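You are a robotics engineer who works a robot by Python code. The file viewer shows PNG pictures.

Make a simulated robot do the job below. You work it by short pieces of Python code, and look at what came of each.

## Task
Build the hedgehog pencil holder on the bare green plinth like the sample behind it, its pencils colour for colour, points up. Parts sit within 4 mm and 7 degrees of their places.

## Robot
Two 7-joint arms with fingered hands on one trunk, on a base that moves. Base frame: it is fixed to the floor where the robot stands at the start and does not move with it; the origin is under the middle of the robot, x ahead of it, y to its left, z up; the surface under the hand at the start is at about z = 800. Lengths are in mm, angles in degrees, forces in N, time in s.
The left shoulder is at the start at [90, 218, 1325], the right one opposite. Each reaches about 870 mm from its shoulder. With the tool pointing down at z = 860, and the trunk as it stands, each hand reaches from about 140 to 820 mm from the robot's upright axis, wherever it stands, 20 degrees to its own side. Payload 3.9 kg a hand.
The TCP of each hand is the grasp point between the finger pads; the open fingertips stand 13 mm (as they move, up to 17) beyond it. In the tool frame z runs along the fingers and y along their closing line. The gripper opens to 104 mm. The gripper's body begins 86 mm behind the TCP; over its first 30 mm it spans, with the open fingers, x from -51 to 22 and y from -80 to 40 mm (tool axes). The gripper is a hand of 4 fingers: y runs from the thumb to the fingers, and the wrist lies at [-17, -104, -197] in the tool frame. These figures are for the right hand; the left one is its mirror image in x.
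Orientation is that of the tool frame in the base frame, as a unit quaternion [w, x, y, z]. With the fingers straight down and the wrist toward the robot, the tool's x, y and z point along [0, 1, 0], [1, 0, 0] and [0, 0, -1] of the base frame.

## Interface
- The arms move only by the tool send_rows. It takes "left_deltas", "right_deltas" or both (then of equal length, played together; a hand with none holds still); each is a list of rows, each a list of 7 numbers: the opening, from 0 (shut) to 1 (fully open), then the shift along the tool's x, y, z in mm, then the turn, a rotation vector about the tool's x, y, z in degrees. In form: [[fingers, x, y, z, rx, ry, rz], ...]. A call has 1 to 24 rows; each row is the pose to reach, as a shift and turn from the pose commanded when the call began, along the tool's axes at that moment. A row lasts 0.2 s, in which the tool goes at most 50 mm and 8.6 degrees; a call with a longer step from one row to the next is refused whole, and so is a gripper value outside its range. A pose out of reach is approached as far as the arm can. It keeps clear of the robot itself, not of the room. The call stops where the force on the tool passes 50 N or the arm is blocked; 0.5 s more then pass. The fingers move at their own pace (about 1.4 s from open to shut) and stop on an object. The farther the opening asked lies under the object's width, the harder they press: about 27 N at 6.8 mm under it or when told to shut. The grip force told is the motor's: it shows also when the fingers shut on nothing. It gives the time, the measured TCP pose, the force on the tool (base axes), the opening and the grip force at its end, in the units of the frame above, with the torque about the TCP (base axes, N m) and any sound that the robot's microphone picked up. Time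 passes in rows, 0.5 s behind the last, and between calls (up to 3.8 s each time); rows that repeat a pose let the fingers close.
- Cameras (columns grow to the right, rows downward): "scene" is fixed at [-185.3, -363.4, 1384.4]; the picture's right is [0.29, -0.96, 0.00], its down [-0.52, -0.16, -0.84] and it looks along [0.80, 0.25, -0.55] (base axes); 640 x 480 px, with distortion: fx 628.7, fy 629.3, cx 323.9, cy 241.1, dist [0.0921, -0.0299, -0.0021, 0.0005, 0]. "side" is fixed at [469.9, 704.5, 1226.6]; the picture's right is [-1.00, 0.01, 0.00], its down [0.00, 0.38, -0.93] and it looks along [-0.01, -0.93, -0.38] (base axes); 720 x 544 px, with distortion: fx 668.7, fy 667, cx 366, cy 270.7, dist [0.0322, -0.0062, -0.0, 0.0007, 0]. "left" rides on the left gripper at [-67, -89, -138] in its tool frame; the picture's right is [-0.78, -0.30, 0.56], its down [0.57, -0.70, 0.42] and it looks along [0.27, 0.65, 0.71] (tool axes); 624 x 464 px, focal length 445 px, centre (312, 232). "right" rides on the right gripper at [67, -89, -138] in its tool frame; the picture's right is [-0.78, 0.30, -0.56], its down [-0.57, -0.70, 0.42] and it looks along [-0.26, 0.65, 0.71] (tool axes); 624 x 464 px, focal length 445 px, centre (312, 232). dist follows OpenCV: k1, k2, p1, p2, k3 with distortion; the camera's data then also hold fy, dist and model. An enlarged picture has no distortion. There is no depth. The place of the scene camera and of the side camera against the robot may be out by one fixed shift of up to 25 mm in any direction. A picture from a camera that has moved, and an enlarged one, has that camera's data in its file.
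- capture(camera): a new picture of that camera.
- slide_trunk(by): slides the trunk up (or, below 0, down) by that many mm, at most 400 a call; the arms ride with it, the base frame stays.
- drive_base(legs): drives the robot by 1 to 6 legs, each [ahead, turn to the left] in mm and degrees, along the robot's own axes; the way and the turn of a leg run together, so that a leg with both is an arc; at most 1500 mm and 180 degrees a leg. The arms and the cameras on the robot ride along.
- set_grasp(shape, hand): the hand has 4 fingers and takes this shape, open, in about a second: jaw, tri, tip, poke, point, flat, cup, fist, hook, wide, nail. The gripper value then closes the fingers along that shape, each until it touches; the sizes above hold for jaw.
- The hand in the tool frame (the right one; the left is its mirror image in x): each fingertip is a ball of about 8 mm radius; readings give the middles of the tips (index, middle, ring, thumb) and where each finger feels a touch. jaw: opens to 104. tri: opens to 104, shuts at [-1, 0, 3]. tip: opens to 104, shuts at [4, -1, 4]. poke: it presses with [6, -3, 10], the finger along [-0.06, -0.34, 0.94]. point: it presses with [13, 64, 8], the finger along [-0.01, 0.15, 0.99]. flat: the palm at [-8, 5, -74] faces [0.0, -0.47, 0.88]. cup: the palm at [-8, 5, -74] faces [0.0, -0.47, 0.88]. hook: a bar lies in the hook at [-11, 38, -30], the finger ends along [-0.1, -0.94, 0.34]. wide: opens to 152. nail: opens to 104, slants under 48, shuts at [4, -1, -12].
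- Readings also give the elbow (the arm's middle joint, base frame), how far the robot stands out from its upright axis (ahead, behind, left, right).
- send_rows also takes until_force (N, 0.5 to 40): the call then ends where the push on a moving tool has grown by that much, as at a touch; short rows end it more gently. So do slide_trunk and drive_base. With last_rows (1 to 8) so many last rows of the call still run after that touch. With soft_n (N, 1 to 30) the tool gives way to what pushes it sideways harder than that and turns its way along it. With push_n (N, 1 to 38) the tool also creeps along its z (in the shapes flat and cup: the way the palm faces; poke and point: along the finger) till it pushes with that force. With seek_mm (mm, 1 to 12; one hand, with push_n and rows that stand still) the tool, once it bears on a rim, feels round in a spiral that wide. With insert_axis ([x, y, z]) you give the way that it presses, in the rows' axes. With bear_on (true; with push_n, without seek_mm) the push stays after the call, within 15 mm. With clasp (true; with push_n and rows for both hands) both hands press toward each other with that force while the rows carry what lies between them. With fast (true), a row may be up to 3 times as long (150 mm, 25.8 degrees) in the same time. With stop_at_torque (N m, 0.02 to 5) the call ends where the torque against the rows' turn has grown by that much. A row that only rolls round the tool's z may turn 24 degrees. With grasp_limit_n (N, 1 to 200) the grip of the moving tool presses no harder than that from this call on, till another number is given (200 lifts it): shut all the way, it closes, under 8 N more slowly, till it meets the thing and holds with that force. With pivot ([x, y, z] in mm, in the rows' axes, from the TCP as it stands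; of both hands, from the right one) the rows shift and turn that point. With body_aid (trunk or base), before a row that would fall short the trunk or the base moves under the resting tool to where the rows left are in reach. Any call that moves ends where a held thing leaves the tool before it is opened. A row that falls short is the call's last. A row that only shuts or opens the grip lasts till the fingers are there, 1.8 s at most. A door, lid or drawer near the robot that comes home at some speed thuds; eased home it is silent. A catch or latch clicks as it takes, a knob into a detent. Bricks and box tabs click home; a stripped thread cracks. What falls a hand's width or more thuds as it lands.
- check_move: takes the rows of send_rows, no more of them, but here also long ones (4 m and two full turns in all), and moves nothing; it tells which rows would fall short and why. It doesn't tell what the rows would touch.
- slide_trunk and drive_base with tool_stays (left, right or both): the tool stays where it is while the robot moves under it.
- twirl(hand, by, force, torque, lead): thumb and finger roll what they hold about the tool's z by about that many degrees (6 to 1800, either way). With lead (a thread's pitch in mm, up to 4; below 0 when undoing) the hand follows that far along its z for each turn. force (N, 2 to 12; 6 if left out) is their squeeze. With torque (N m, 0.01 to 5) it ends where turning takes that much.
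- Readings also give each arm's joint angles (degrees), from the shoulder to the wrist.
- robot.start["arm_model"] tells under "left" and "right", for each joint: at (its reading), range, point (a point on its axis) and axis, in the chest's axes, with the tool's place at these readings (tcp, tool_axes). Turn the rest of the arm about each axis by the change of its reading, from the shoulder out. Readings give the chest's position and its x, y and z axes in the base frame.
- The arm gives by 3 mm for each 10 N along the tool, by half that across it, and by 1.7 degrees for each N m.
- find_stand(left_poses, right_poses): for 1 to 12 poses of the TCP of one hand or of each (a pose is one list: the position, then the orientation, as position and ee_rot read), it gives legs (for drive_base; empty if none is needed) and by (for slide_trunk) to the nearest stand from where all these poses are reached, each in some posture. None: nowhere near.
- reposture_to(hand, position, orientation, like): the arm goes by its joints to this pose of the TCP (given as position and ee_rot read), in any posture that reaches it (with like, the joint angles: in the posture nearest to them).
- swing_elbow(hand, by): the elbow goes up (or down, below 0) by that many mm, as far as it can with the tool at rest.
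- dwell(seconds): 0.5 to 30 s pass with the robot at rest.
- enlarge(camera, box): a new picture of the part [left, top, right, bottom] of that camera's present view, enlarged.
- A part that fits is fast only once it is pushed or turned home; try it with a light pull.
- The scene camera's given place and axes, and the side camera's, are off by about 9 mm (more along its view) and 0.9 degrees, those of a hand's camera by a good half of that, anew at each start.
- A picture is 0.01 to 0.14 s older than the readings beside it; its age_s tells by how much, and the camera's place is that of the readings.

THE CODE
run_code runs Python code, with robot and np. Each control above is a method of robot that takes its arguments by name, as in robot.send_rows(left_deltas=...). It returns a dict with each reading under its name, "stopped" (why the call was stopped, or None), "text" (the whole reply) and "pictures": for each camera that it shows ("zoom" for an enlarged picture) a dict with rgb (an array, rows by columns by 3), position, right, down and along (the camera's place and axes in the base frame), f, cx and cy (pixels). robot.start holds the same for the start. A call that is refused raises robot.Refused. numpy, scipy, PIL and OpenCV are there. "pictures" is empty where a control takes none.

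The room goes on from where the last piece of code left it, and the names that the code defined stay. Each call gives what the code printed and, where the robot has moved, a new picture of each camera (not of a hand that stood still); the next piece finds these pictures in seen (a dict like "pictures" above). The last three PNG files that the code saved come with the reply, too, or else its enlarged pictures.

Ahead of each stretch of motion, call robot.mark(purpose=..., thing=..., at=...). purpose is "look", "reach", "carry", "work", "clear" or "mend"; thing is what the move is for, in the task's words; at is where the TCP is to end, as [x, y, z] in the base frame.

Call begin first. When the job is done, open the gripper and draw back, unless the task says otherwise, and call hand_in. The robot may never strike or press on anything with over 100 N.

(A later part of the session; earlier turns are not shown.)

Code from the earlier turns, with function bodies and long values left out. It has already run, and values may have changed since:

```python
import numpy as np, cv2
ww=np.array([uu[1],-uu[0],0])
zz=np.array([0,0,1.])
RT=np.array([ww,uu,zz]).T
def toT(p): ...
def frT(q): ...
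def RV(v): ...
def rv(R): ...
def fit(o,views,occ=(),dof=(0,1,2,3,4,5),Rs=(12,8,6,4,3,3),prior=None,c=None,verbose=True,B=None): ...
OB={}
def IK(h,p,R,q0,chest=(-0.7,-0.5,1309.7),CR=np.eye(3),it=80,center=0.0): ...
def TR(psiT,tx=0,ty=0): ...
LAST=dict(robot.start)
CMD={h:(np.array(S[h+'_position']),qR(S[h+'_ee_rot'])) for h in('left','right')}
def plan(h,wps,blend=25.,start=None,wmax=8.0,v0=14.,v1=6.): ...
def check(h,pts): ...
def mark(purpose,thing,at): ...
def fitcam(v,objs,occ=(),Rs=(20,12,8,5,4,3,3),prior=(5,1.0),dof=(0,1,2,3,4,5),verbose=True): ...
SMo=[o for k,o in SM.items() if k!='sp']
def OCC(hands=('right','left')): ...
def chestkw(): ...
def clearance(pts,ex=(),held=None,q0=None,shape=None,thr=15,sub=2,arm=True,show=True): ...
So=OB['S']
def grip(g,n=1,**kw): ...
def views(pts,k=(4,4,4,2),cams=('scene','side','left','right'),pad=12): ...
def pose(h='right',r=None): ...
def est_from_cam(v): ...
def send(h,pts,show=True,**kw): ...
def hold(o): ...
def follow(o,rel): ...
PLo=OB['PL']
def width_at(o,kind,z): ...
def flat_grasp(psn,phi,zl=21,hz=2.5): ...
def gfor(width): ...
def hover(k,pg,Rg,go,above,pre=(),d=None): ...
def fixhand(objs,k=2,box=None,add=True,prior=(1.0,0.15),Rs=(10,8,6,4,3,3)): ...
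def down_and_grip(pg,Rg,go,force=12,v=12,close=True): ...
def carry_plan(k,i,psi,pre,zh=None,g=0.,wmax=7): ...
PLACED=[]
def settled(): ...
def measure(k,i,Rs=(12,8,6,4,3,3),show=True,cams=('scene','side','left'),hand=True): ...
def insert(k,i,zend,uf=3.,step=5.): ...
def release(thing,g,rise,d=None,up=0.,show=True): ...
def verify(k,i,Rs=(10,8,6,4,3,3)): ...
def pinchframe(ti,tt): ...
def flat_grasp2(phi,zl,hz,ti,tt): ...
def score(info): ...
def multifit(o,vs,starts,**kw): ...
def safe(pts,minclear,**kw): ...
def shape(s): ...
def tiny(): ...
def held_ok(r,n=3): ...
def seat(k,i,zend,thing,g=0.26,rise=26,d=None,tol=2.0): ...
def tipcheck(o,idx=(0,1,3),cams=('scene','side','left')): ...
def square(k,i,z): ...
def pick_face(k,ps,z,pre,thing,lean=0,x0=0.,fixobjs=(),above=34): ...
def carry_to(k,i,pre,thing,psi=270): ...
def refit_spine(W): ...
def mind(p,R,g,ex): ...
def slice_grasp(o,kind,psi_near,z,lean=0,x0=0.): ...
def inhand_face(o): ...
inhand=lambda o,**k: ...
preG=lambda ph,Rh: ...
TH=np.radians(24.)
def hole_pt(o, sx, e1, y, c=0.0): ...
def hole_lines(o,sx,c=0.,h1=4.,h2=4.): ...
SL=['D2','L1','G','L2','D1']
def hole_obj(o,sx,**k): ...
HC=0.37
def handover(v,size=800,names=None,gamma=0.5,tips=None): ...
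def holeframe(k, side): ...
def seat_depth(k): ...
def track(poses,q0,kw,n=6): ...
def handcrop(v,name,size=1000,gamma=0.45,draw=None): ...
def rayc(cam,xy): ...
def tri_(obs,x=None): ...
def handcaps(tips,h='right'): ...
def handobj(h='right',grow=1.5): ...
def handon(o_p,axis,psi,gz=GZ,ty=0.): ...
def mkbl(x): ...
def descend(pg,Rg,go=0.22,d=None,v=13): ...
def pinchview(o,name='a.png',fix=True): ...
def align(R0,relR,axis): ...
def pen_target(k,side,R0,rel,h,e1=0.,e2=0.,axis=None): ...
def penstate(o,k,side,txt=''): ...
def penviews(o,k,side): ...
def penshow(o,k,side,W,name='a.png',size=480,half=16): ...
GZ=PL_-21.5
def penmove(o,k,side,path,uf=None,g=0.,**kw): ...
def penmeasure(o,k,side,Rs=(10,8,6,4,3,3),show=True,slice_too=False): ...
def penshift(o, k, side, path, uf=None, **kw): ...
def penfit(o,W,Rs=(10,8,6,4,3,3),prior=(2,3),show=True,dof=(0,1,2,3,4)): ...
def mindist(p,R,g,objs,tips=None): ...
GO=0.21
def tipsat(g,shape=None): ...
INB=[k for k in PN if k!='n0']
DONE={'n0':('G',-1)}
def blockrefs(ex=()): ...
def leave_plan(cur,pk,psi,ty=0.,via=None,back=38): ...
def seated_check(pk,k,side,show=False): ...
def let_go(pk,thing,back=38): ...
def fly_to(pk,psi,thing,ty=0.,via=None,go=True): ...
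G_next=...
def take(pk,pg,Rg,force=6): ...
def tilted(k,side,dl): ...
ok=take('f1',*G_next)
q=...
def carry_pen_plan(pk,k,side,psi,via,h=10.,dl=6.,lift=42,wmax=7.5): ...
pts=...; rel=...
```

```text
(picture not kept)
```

```python
def carry_pen(pk,k,side,pts,rel,thing):
    o=OB[pk]; mark('carry',thing,pen_target(k,side,pts[-1][1],rel,-seat_depth(k))[0]); r=send('right',pts); follow(o,rel); print('   tips',r['right_fingertips'])
    if r['stopped']: return None
    return penmeasure(o,k,side,Rs=(24,18,14,10,8,6,4,3,3),slice_too=True)
W_,q,a=carry_pen('f1','D2',-1,pts,rel,'red pencil')
```

```text
t 271.3 stop: None | T [-51.   25.1 125.3] read-cmd [-0.1 -0.4  0.1] [ 0.1 -0.3 -0. ] F [ 0.2 -0.4 -0.1] open 5.3 grip 6.1 q [ 16.  74. -58.  96. -88.  54.  80.] elb [  65. -219.  541.]
    right_touch : [[4.6, 0.6, 3.5], None, None, [2.2, -6.1, 3.6]]
   tips [[7.5, 4.8, 3.1], [-10.9, -2.4, -56.0], [-29.6, -5.1, -64.8], [0.0, -12.0, 1.9]]
cam right inl 892/1496 dp [-1.41  1.09  0.96] dR [ 0.05 -0.11  0.08]
   tcp fix [-1.2  1.1  0.9]
   hole moved [ 0.37  0.05 -0.02]
   pen ['57/96', '51/89', '72/86', '61/82'] in tool [ 3.3 -2.4  3.7] axis deg [-1.2 -3.2] world [-18.    0.3]
    butt in hole frame (out, side, up) [ 1.74 -0.48 11.06] tilt [-5.61 -0.48]
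at 271 s; pictures: scene, right, side, a.png
```

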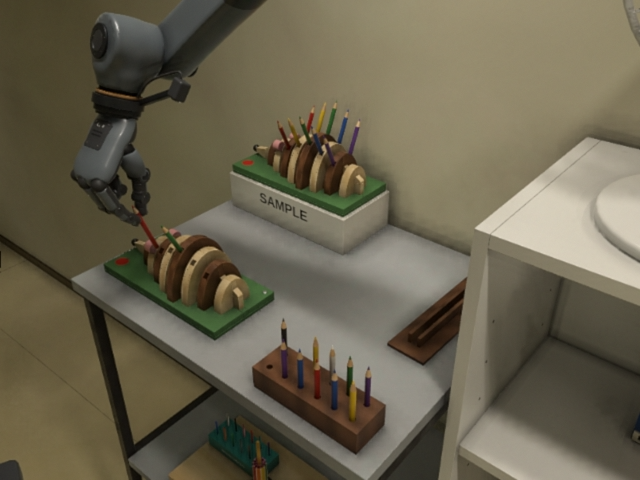

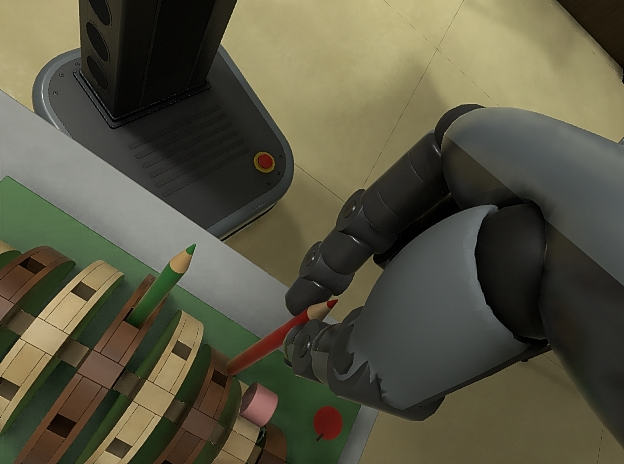

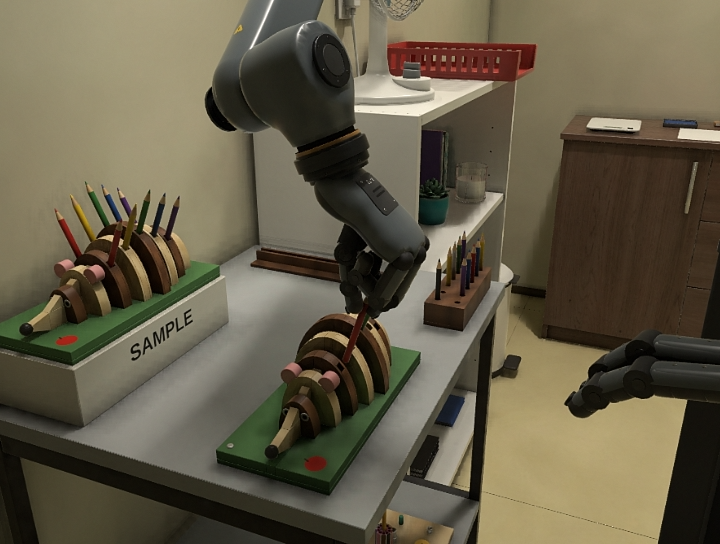

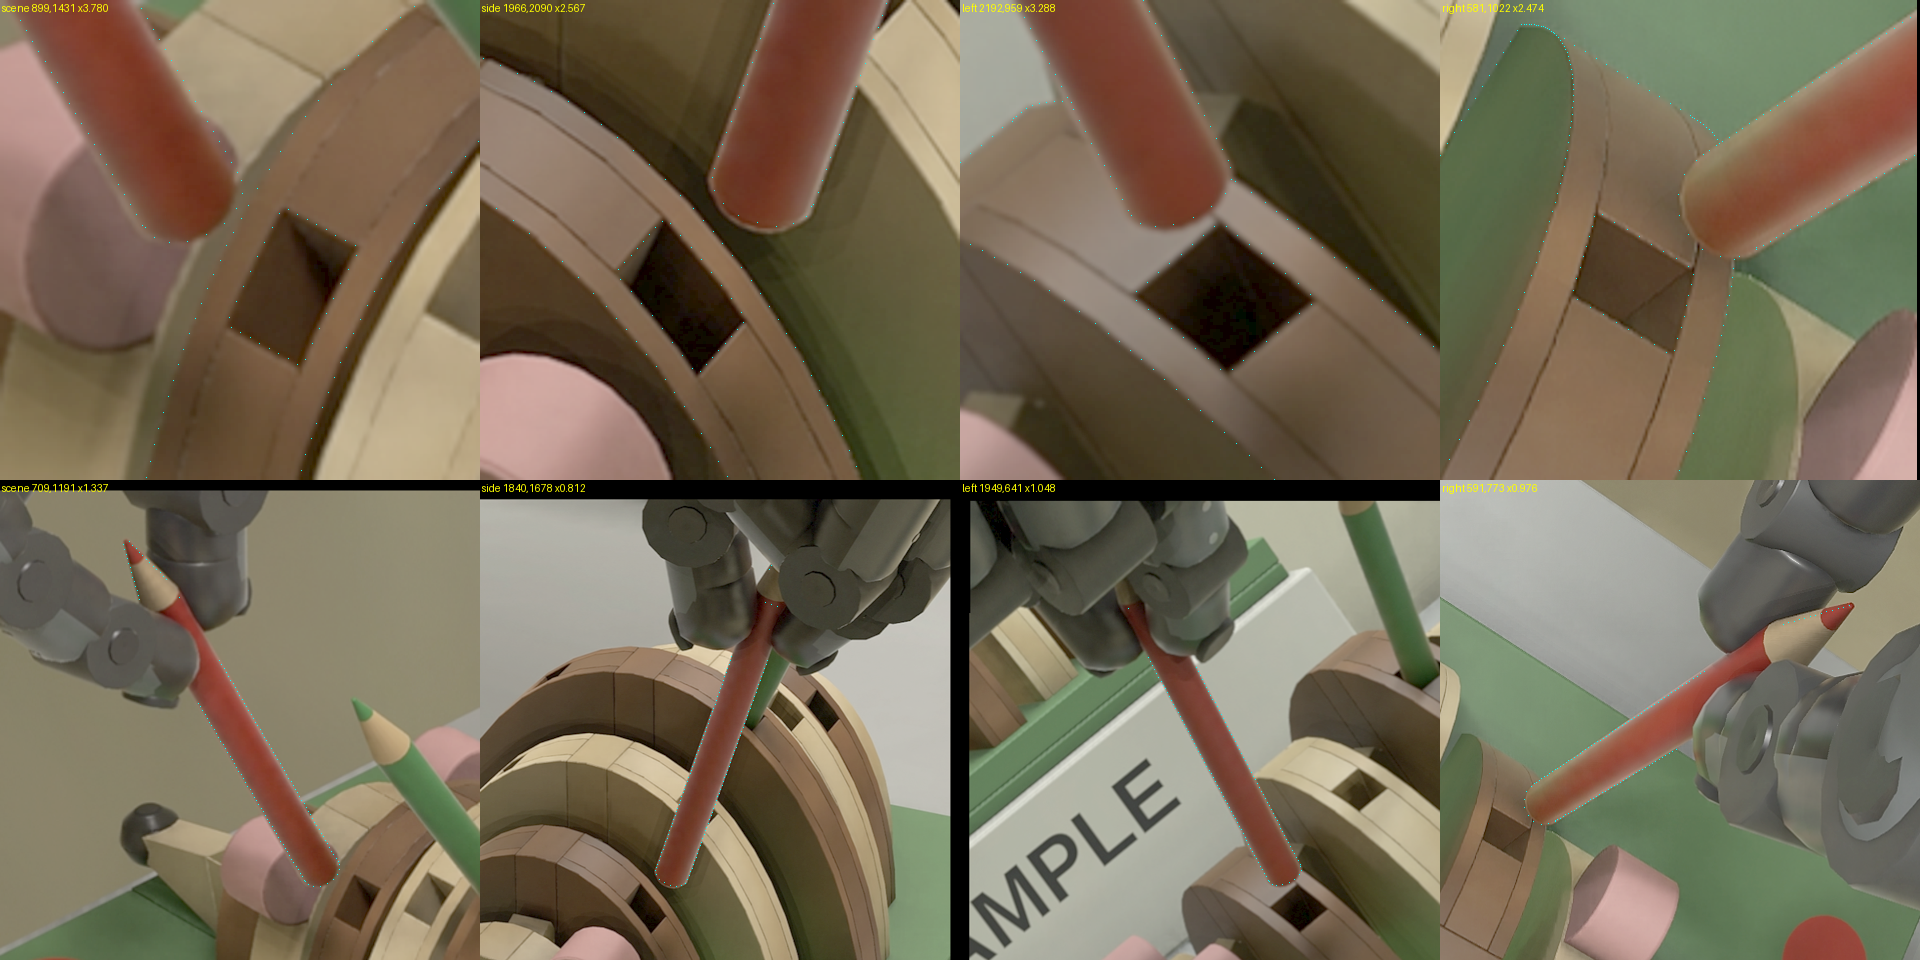

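```python
def refit_all(W=None):
    reg=[So.W([w,u,z]) for w in(-60,60) for u in(-115,80) for z in(0,85)]
    Wf=views(reg,k=(4,4,4,3),cams=('scene','side','left')); occ=OCC(); vs=[Wf['scene'],Wf['side']]
    fitcam(Wf['left'],[PLo]+SMo,occ,Rs=(4,3,3),prior=(0.2,0.03),verbose=False); vs.append(Wf['left']); out={}
    for k in PLACED+['S']:
        s=OB[k]; p0=s.W([0,0,30]); fit(s,vs,occ,dof=(0,1,5),Rs=(4,3,3),prior=(1,1),verbose=False,B=RT); out[k]=((s.W([0,0,30])-p0)@RT)[:2].round(2).tolist()
    print('   moved',out)
refit_all(); o=OB['f1']
fitcam(W_['right'],settled(),OCC(),Rs=(4,3,3),prior=(1,0.15)); est_from_cam(W_['right']); CMD['right']=pose()
fit(OB['D2'],W_.values(),OCC(),Rs=(4,3,3),prior=(0.5,0.5)); penfit(o,W_,Rs=(4,3,3)); q,a=penstate(o,'D2',-1)
def lip(k):
    s=OB[k]; a=np.array([np.sin(TH),0,np.cos(TH)]); c=hole_pt(s,1,0,0,HC); return (hole_pt(s,1,-4,0,HC)-c)@a,(hole_pt(s,1,4,0,HC)-c)@a
def insert_pts(o,k,side,q):
    rel=hold(o); p,R=pose(); m,H=holeframe(k,side); hi,ho=lip(k); D=seat_depth(k); Ra=align(R,rel[1],H[:,2]); dr=rv(R.T@Ra)
    path=[]; h=q[2]
    if h>hi+5.5: path+=[(1.0,0,h-2.5,0)]+([(1.0,0,(h-2.5+hi+1.6)/2,0)] if h-2.5-hi-1.6>4 else [])
    path+=[(1.0,0,min(hi+1.6,h-0.1),0),(1.0,0,hi+0.4,0),(0.85,0,hi-0.8,0),(-0.3,0,ho+0.3,0),(-0.3,0,ho-0.9,0.05),(-0.1,0,ho-2.2,0.25),(0,0,ho-4.2,0.6),(0,0,ho-7.5,0.9)]
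    path+=[(0,0,z,1) for z in np.linspace(ho-7.5,-D+1.2,int(np.ceil((D-1.2+ho-7.5)/4.8))+1)[1:]]+[(0,0,-D-0.2,1)]
    pts=[]
    for e1,e2,z,f in path: Rr=R@RV(f*dr); pts.append((m+H@np.array([e1,e2,z])-Rr@rel[0],Rr,0.))
    return pts,rel
def put_in(pk,k,side,thing,purpose='work',uf=2.2):
    o=OB[pk]; m,H=holeframe(k,side); q=H.T@(o.p-m); pts,rel=insert_pts(o,k,side,q); clearance([(x,y,GO) for x,y,g in pts[-3:]],ex=(pk,),thr=12,arm=False)
    mark(purpose,thing,pts[-1][0]); r=send('right',pts,until_force=uf); follow(o,rel); penstate(o,k,side,'expected')
    W,q,a=penmeasure(o,k,side,slice_too=True); return r,W,q,a
print({k:np.round(lip(k),2) for k in SL})
r,W_,q,a=put_in('f1','D2',-1,'red pencil')
```

```text
moved {'D1': [0.22, 0.2], 'T': [-0.04, -0.07], 'L2': [0.03, 0.35], 'F': [0.4, 0.28], 'E': [-0.02, 0.21], 'D2': [0.01, 0.12], 'L1': [0.01, 0.05], 'G': [0.03, 0.18], 'S': [0.33, 0.68]}
cam right inl 901/1496 dp [ 0.59  0.24 -0.53] dR [-0.01  0.13 -0.02]
fit inliers ['86/106', '128/173', '117/169', '78/135']
   pen ['58/97', '61/88', '57/84', '63/83'] in tool [ 3.7 -2.2  3.3] axis deg [-1.5 -3.5] world [-18.1   0. ]
    butt in hole frame (out, side, up) [ 1.67 -0.68 10.98] tilt [-5.47 -0.21]
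{'D2': array([ 1.52, -1.99]), 'L1': array([ 1.  , -1.39]), 'G': array([ 0.62, -0.96]), 'L2': array([ 1.  , -1.39]), 'D1': array([ 1.52, -1.99])}
clear: [] 
t 274.4 stop: None | T [-42.3  25.6  91.7] read-cmd [-0.6 -0.5 -0.8] [-0.1  0.2  0. ] F [ 0.5 -0.2  0.5] open 5.3 grip 5.8 q [ 17.  70. -61.  92. -95.  52.  84.] elb [  59. -208.  523.]
    right_touch : [[5.0, 0.8, 4.2], None, None, [2.0, -6.0, 2.7]]
   expected butt in hole frame (out, side, up) [  0.09   0.05 -24.27] tilt [-0.01 -0.01]
cam right inl 970/1757 dp [ 1.06  0.06 -0.48] dR [-0.01  0.38 -0.05]
   tcp fix [ 0.1  0.1 -0.3]
   hole moved [0.01 0.05 0.03]
   pen ['38/57', '29/46', '20/42', '24/42'] in tool [ 3.8 -2.1  2.2] axis deg [-1.6 -3.4] world [-22.8  -0.3]
    butt in hole frame (out, side, up) [  0.73   0.06 -23.46] tilt [-0.38 -0.08]
at 274 s; pictures: scene, right, side, a.png
```

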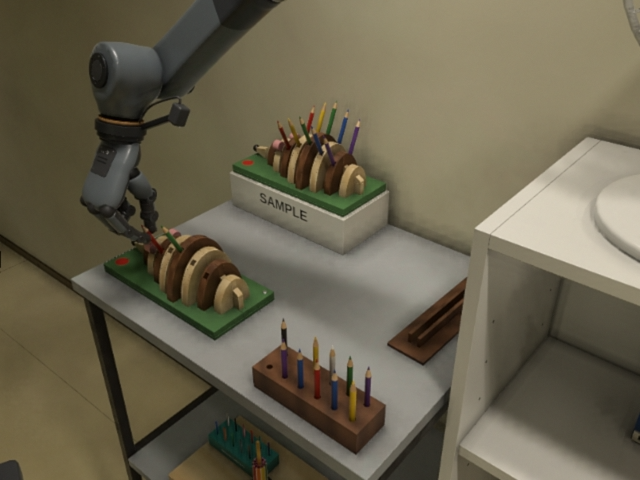

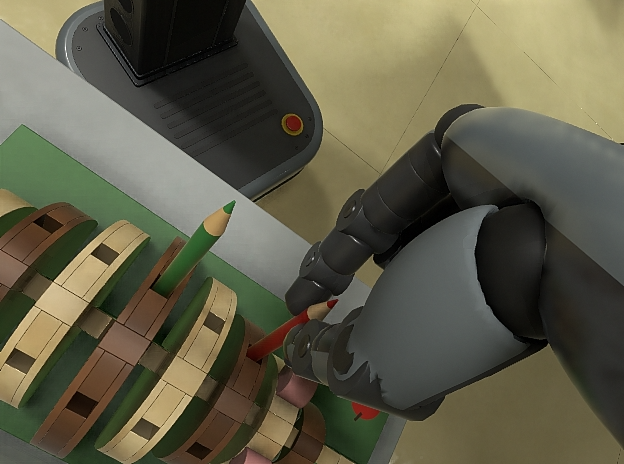

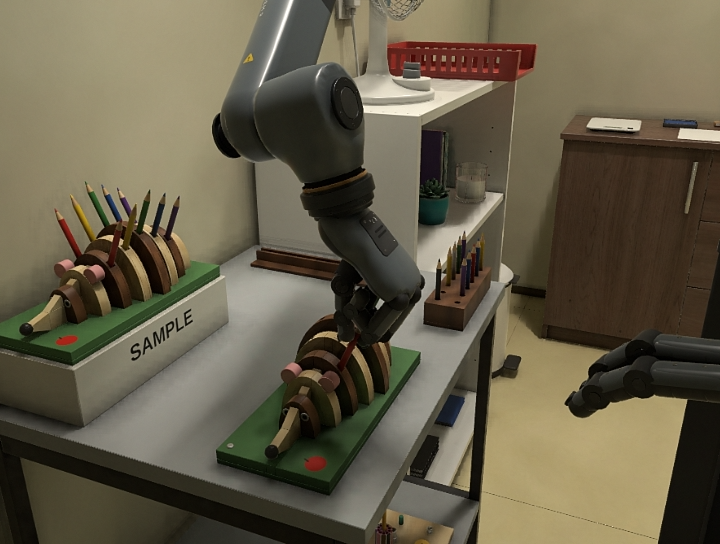

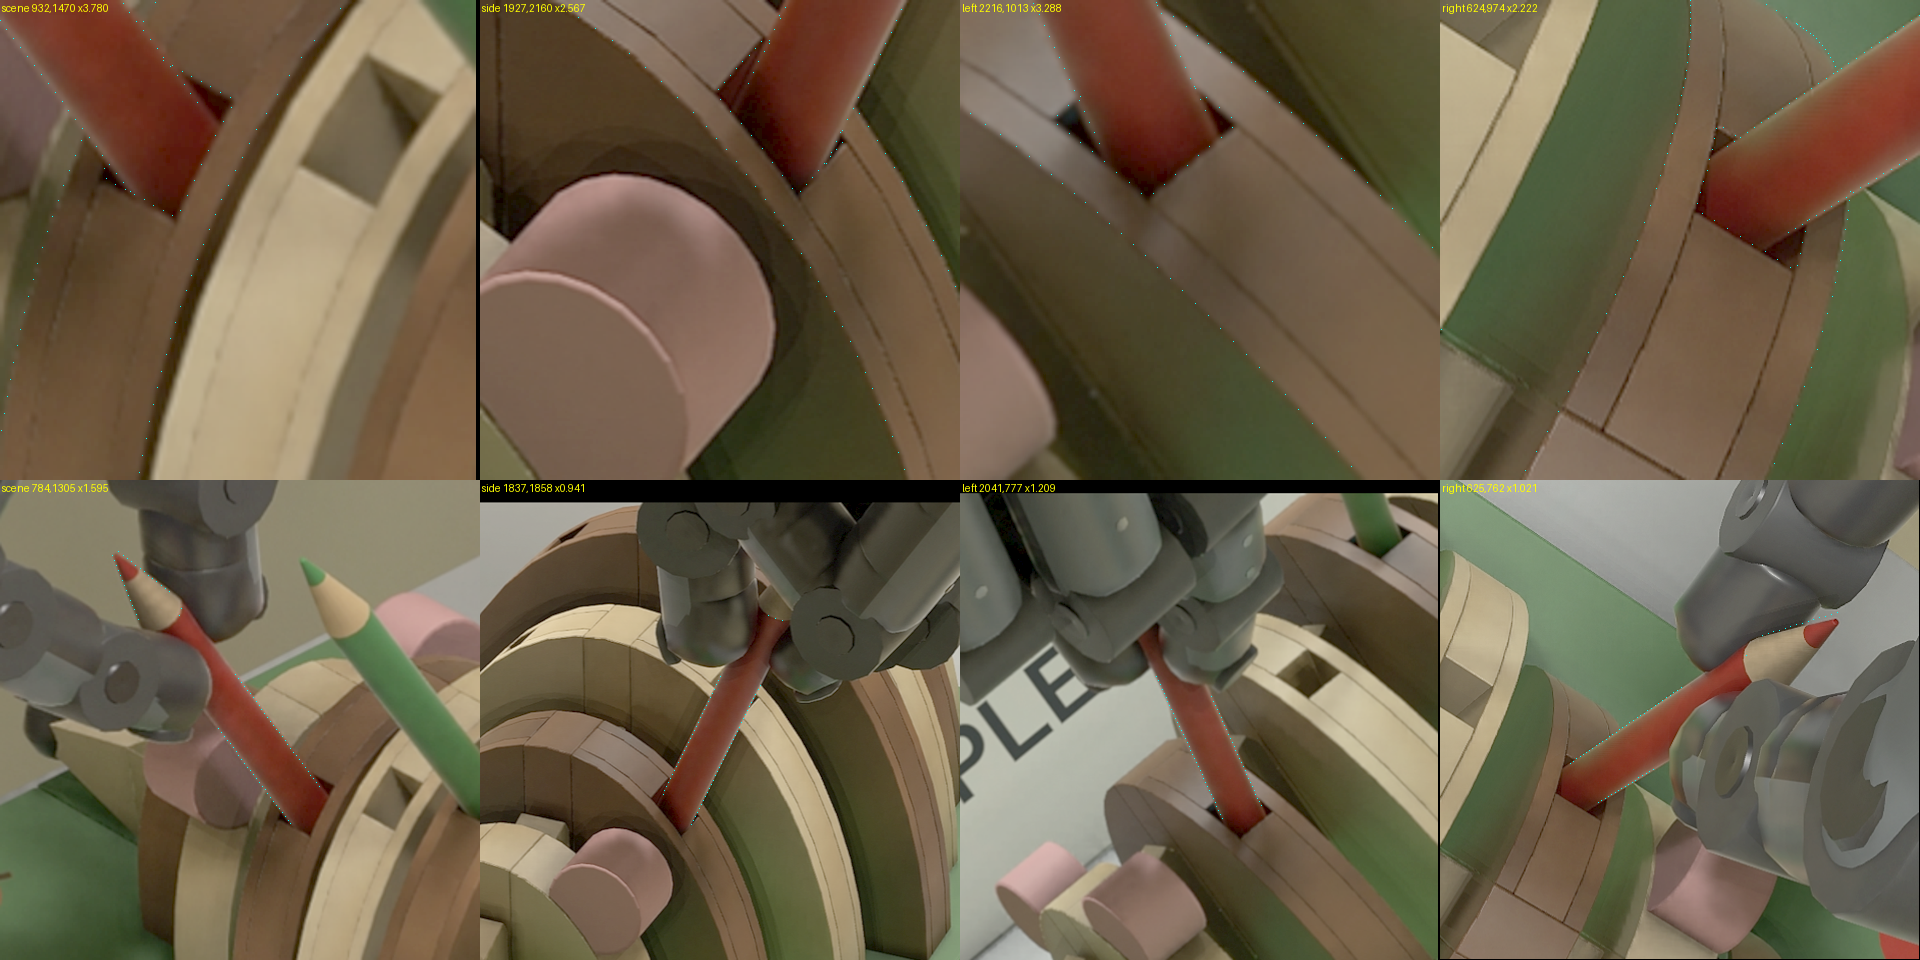

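```python
DONE['f1']=('D2',-1)
if let_go('f1','red pencil',back=46):
    via=lambda p,R,pg,Rg:[(frT([-62,8,160]),R@RV(0.1*rv(R.T@Rg)),GO,30),(frT([-60,-45,166]),R@RV(0.4*rv(R.T@Rg)),GO)]
    G_next=fly_to('n1',180,'purple pencil',via=via,go=False)
```

```text
t 276.5 stop: None | T [-60.9  25.3 133.5] read-cmd [-0.4 -1.   0.3] [-0.  -0.2 -0. ] F [-0.2  0.8  0.2] open 24.2 grip 0.0 q [ 18.  74. -59. 102. -96.  54.  91.] elb [  65. -214.  547.]
   f1 ['60/96', '55/96', '70/96'] depth wanted 24.0: butt in hole frame (out, side, up) [  0.5    0.95 -24.2 ] tilt [ 0.1  -1.21]
11 rows every row is in reach
clear: [(17.5, 'n1', 't2', 10), (21.4, 'f0', 't2', 10)] margin 34 q [-29.  91. -58.  97. -39.  41.  13.] elbT [  40. -335.  622.]
at 276 s; pictures: scene, right, side, b.png
```

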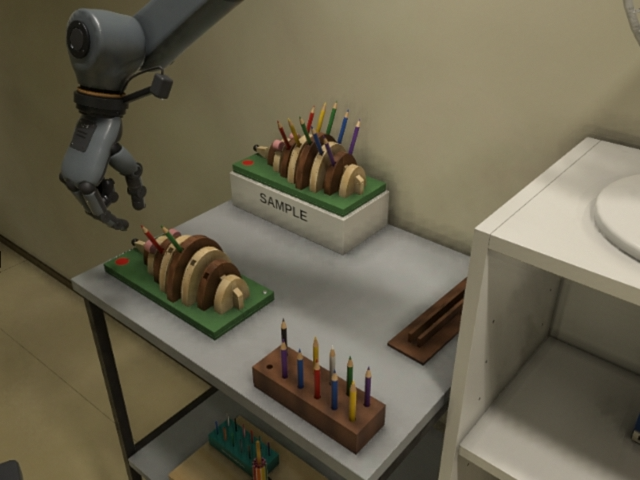

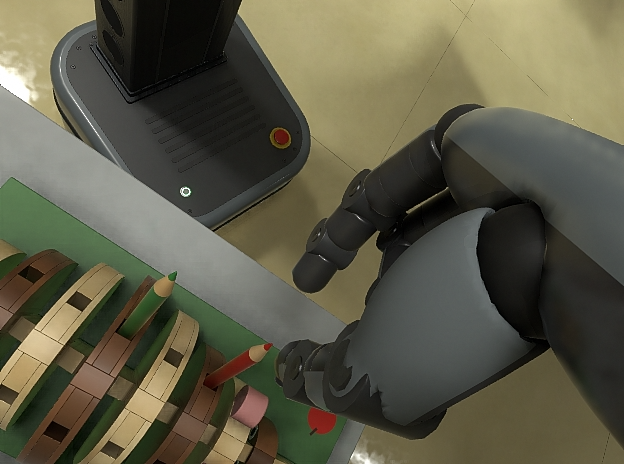

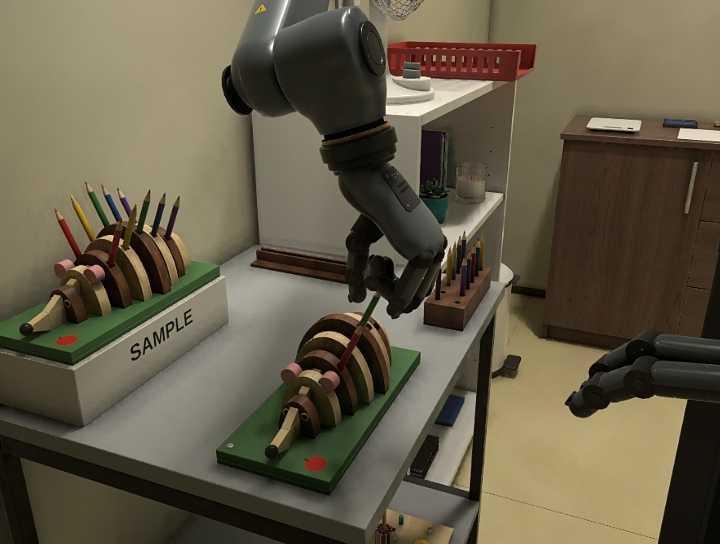

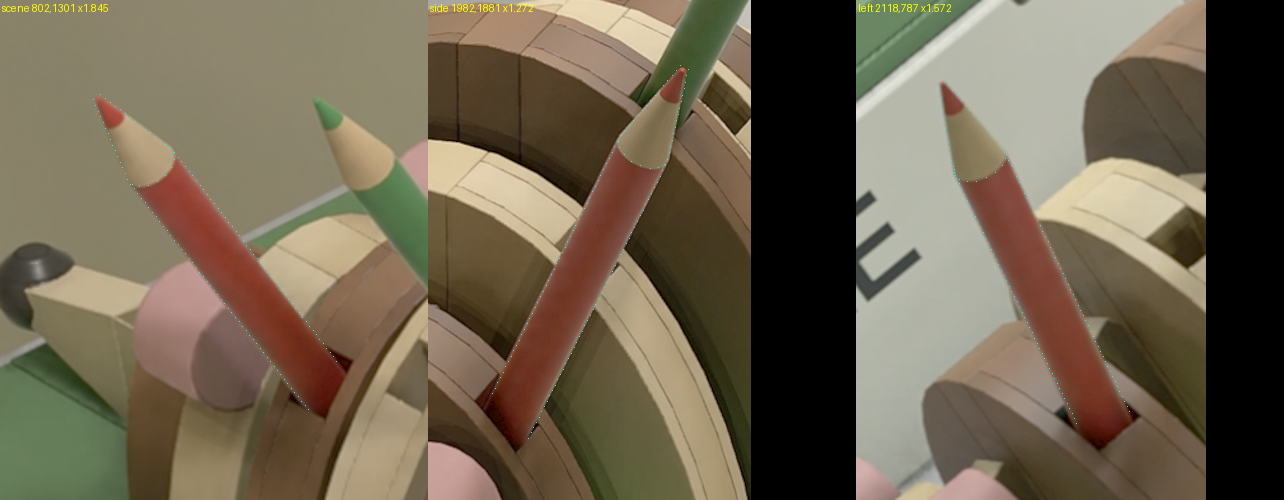

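```python
G_next=fly_to('n1',182,'purple pencil',via=via)
ok=G_next is not None and take('n1',*G_next)
if ok: pts,rel=carry_pen_plan('n1','D1',-1,212,[([-72,-262,58],185,0,34),([-66,-215,78],195,-5,44),([-46,-102,80],212,-18,34)])
```

```text
11 rows every row is in reach
clear: [(17.5, 'n1', 't2', 10), (21.0, 'f0', 't2', 10)] margin 34 q [-27.  91. -58.  97. -41.  41.  13.] elbT [  41. -333.  621.]
t 279.0 stop: None | T [ -73.1 -272.4  100.5] read-cmd [ 0. -1. -2.] [ 0.2 -0.4 -0.1] F [ 1.4 -0.9  0.3] open 24.2 grip 0.0 q [-28.  91. -58.  97. -41.  41.  13.] elb [  39. -334.  620.]
cam right inl 687/1039 dp [-0.35 -0.81  1.03] dR [ 0.12 -0.37 -0.06]
   tcp fix [ 0.56 -0.43  0.51]
   tips [[7.4, 16.6, 4.9], [-11.0, -4.1, -45.6], [-29.8, -7.1, -54.1], [0.0, -20.5, 1.9]] to go [ -0.6   0.8 -39.8]
clear: [(6.8, 'n1', 'i2', 1), (10.2, 'f0', 'thub2', 1)] 
t 280.9 stop: None | T [ -73.2 -272.1   61.1] read-cmd [-0.8  0.4 -0.7] [0.1 0.3 0.3] F [-0.1  0.7 -0.5] open 24.2 grip 0.0 q [-23.  82. -61.  88. -45.  43.  14.] elb [  30. -340.  579.]
cam right inl 677/1024 dp [ 0.07  0.31 -0.51] dR [0.09 0.16 0.31]
   tcp fix [-0.59 -0.01 -0.14]
   pencil in tool [ 3.9 -1.6  2.8]
t 282.4 stop: None | T [ -73.8 -272.1   60.9] read-cmd [ 0.2  0.3 -0. ] [-0.2  0.1  0.1] F [ 0.1 -0.1  0.2] open 5.0 grip 6.2 q [-23.  82. -61.  88. -45.  43.  14.] elb [  35. -336.  581.]
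    right_touch : [[4.3, 2.5, 3.1], None, None, [2.7, -4.6, 3.3]]
   tips [[7.2, 6.9, 3.9], [-10.9, -4.3, -47.7], [-29.5, -7.0, -55.2], [-0.2, -11.0, 3.9]]
cam right inl 663/958 dp [-0.2   0.17  0.51] dR [-0.09 -0.06 -0.04]
   tcp fix [-0.02  0.05  0.31]
   pencil grip pt in tool [ 4.  -1.7  3.1] axis [-0.03 -0.08  1.  ]
   pen ['33/50', '43/52', '37/46'] in tool [ 4.  -0.7  3.2] axis deg [-1.8 -4.6] world [-0.1 -0.2]
13 rows every row is in reach
clear: [(8.4, 'D1', 'HELD', 10), (14.8, 'L2', 'HELD', 10), (17.1, 'BL', 'HELD', 0), (19.3, 'f0', 'HELD', 2), (20.8, 'n2', 'HELD', 0)] margin 33 q [ 11.  77. -59. 102. -96.  68.  62.] elbT [  64. -241.  553.]
   butt [[-73, -276, 4], [-73, -276, 20], [-73, -274, 35], [-72, -263, 56], [-69, -236, 69], [-65, -208, 78], [-59, -177, 78], [-54, -146, 79], [-49, -118, 80], [-44, -99, 79], [-36, -85, 75], [-31, -78, 69], [-27, -78, 60]]
   joint min [-27.  77. -60.  91. -96.  41.  14.] max [ 11.  98. -57. 111. -42.  68.  66.] step [ 7.  5.  1.  5. 12.  7. 12.]
at 282 s; pictures: scene, right, side, c.png, a.png
```

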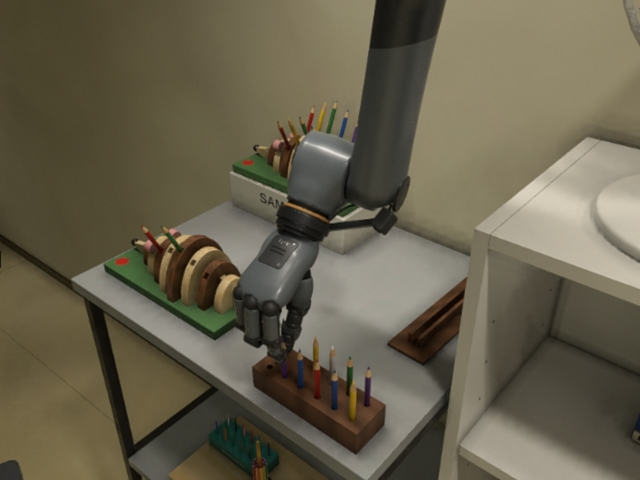

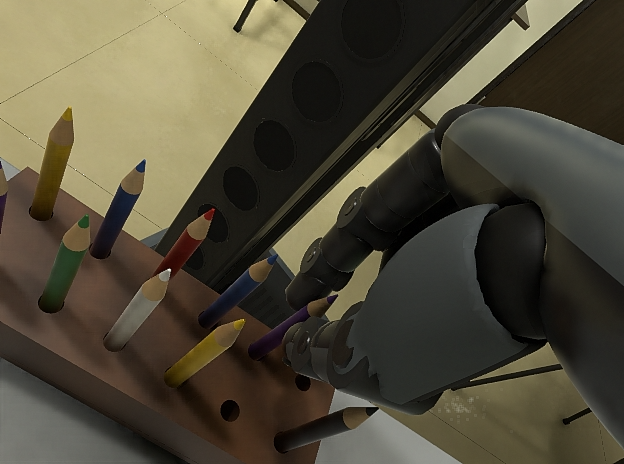

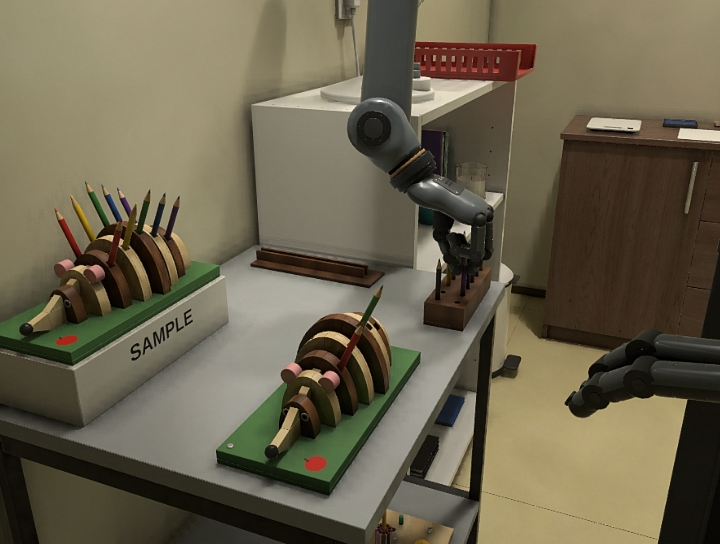

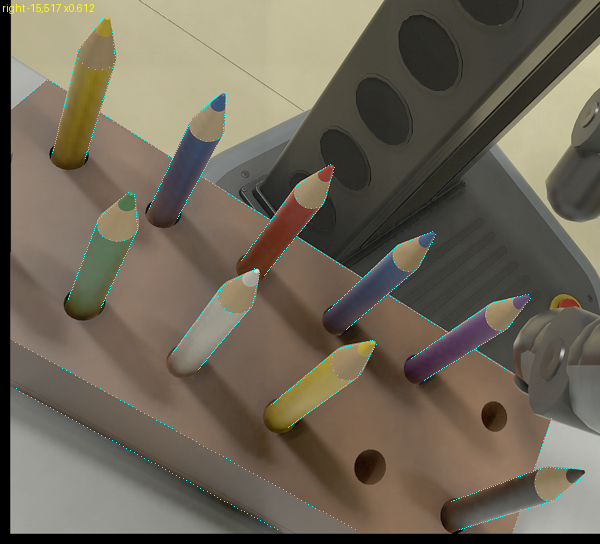

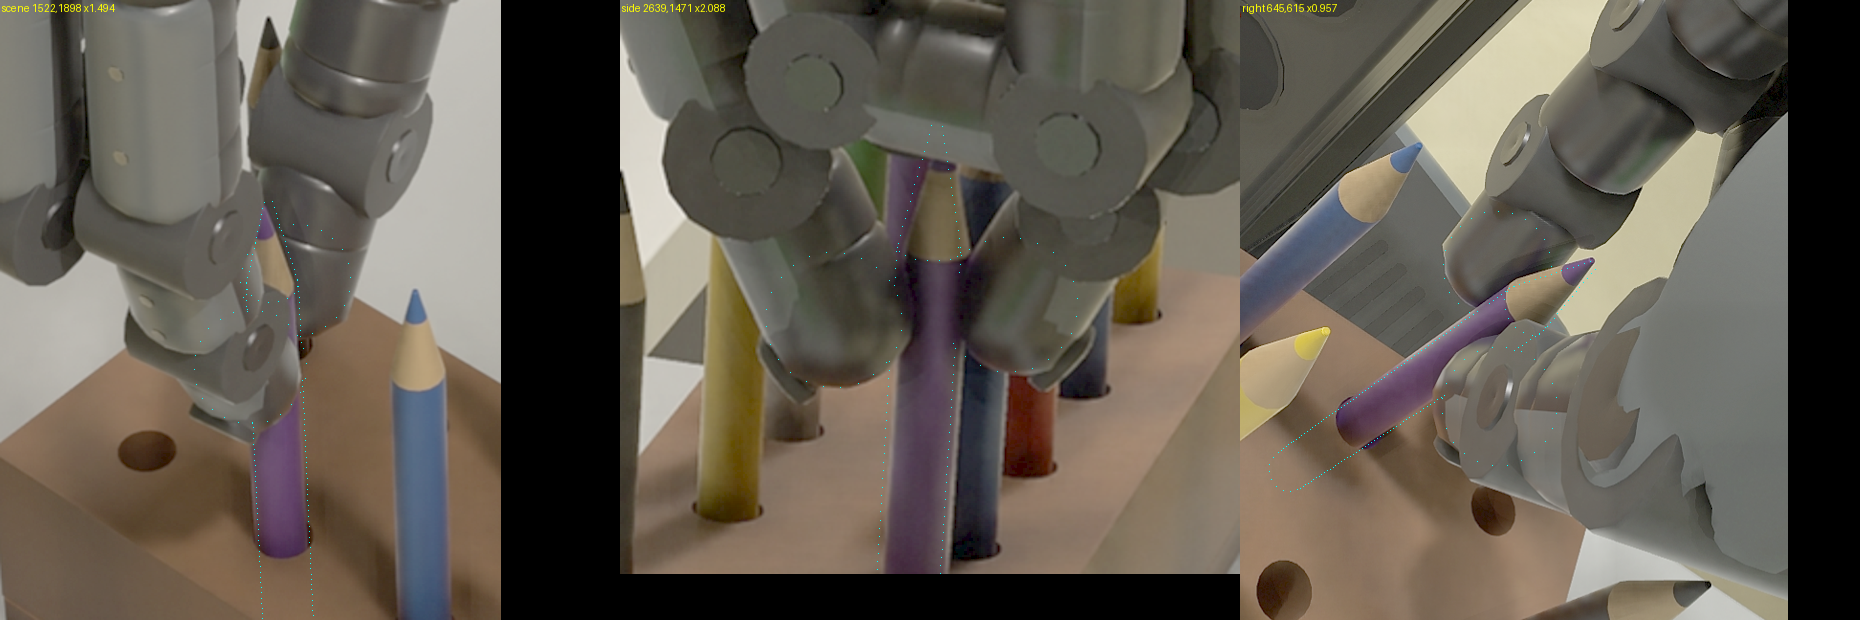

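```python
W_,q,a=carry_pen('n1','D1',-1,pts,rel,'purple pencil')
```

```text
t 285.4 stop: None | T [-50.  -75.2 124.5] read-cmd [ 1.  -0.5 -2. ] [-0.3  0.2  0.1] F [-0.1  0.6 -0.2] open 2.5 grip 6.2 q [ 10.  77. -59. 101. -95.  68.  62.] elb [  64. -244.  553.]
    right_touch : [[4.8, 1.9, 4.2], None, None, [2.8, -4.5, 2.5]]
   tips [[7.2, 6.9, 3.9], [-10.4, -2.6, -56.8], [-29.2, -3.4, -63.6], [0.2, -10.7, 3.5]]
cam right inl 675/985 dp [0.66 1.31 0.4 ] dR [-0.05  0.13 -0.06]
   tcp fix [0.3 1.2 0.6]
   hole moved [-0.02 -0.02 -0.07]
   pen ['40/88', '92/102', '71/91', '48/88'] in tool [ 3.5 -0.6  3.7] axis deg [-1.9 -5.5] world [-18.1  -0.8]
    butt in hole frame (out, side, up) [ 0.22 -1.96  9.29] tilt [-5.55  0.46]
at 285 s; pictures: scene, right, side, a.png
```

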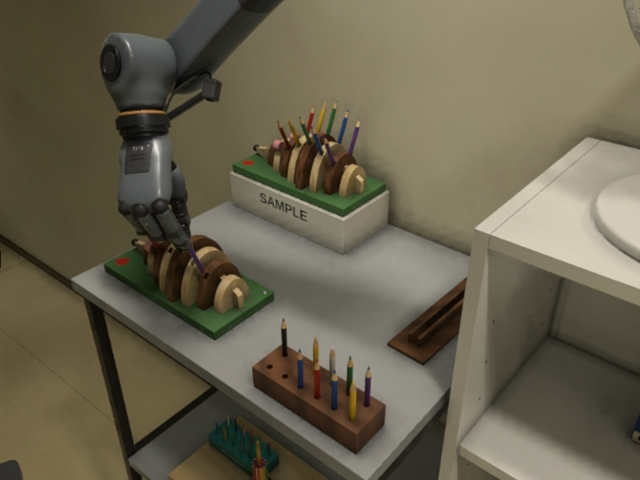

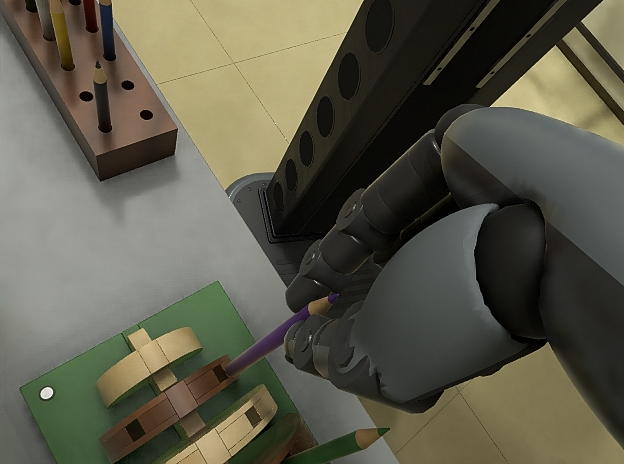

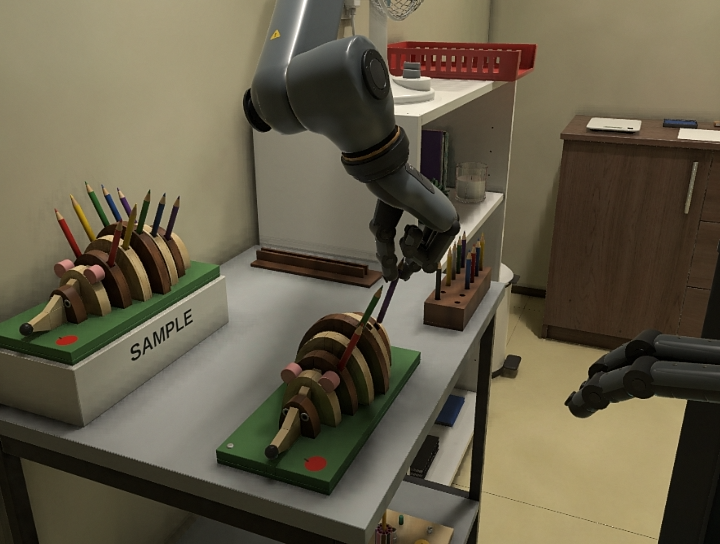

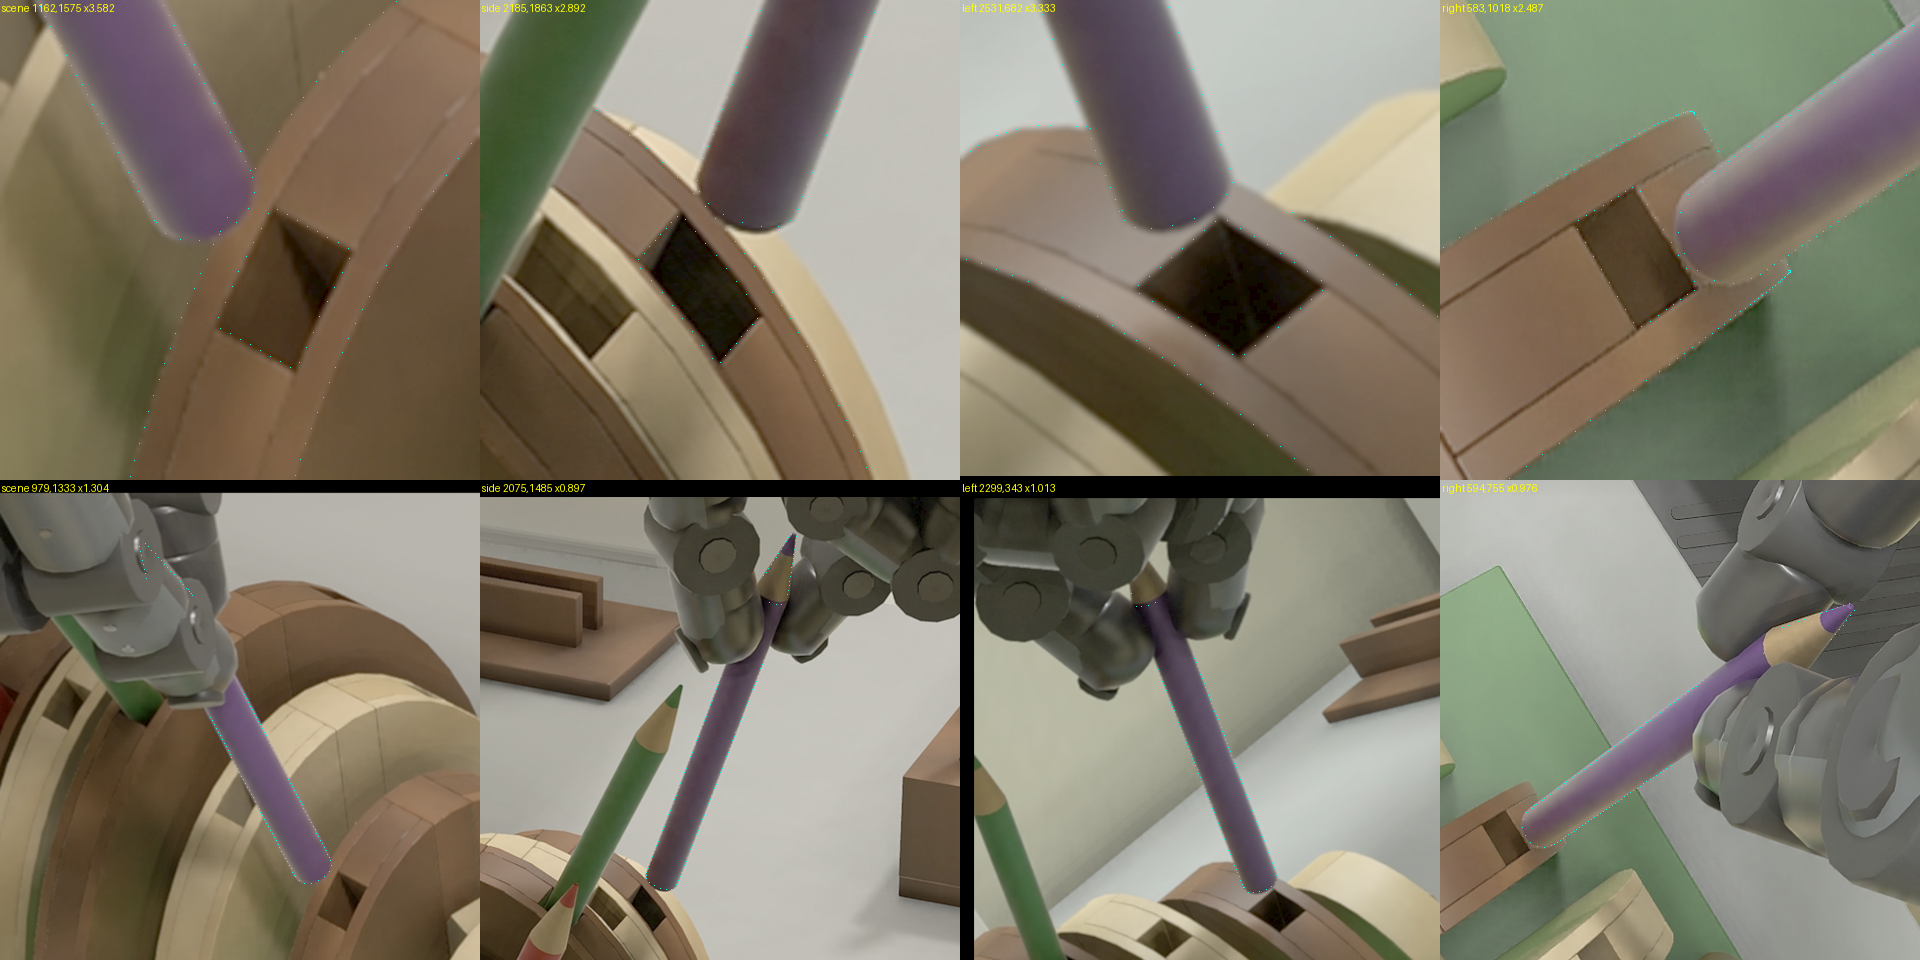

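```python
r,W_,q,a=put_in('n1','D1',-1,'purple pencil')
```

```text
clear: [] 
t 288.4 stop: None | T [-42.1 -75.2  91.7] read-cmd [-0.4 -0.5 -2.2] [-0.1 -0.2  0.1] F [-0.2  0.3 -0.1] open 2.5 grip 6.2 q [  12.   72.  -61.   97. -103.   67.   67.] elb [  58. -232.  529.]
    right_touch : [[4.8, 1.7, 3.5], None, None, [3.8, -4.1, 2.7]]
   expected butt in hole frame (out, side, up) [  0.09   0.04 -24.38] tilt [0.02 0.  ]
cam right inl 627/927 dp [ 0.31  0.27 -0.18] dR [0.06 0.   0.17]
   tcp fix [ 0.3  0.3 -0.2]
   hole moved [0.   0.01 0.01]
   pen ['25/51', '49/59', '24/43', '40/48'] in tool [ 3.8 -0.6  3.1] axis deg [-2.  -5.5] world [-23.2  -0.5]
    butt in hole frame (out, side, up) [ -0.23  -0.2  -24.11] tilt [-0.05  0.21]
at 288 s; pictures: scene, right, side, a.png
```

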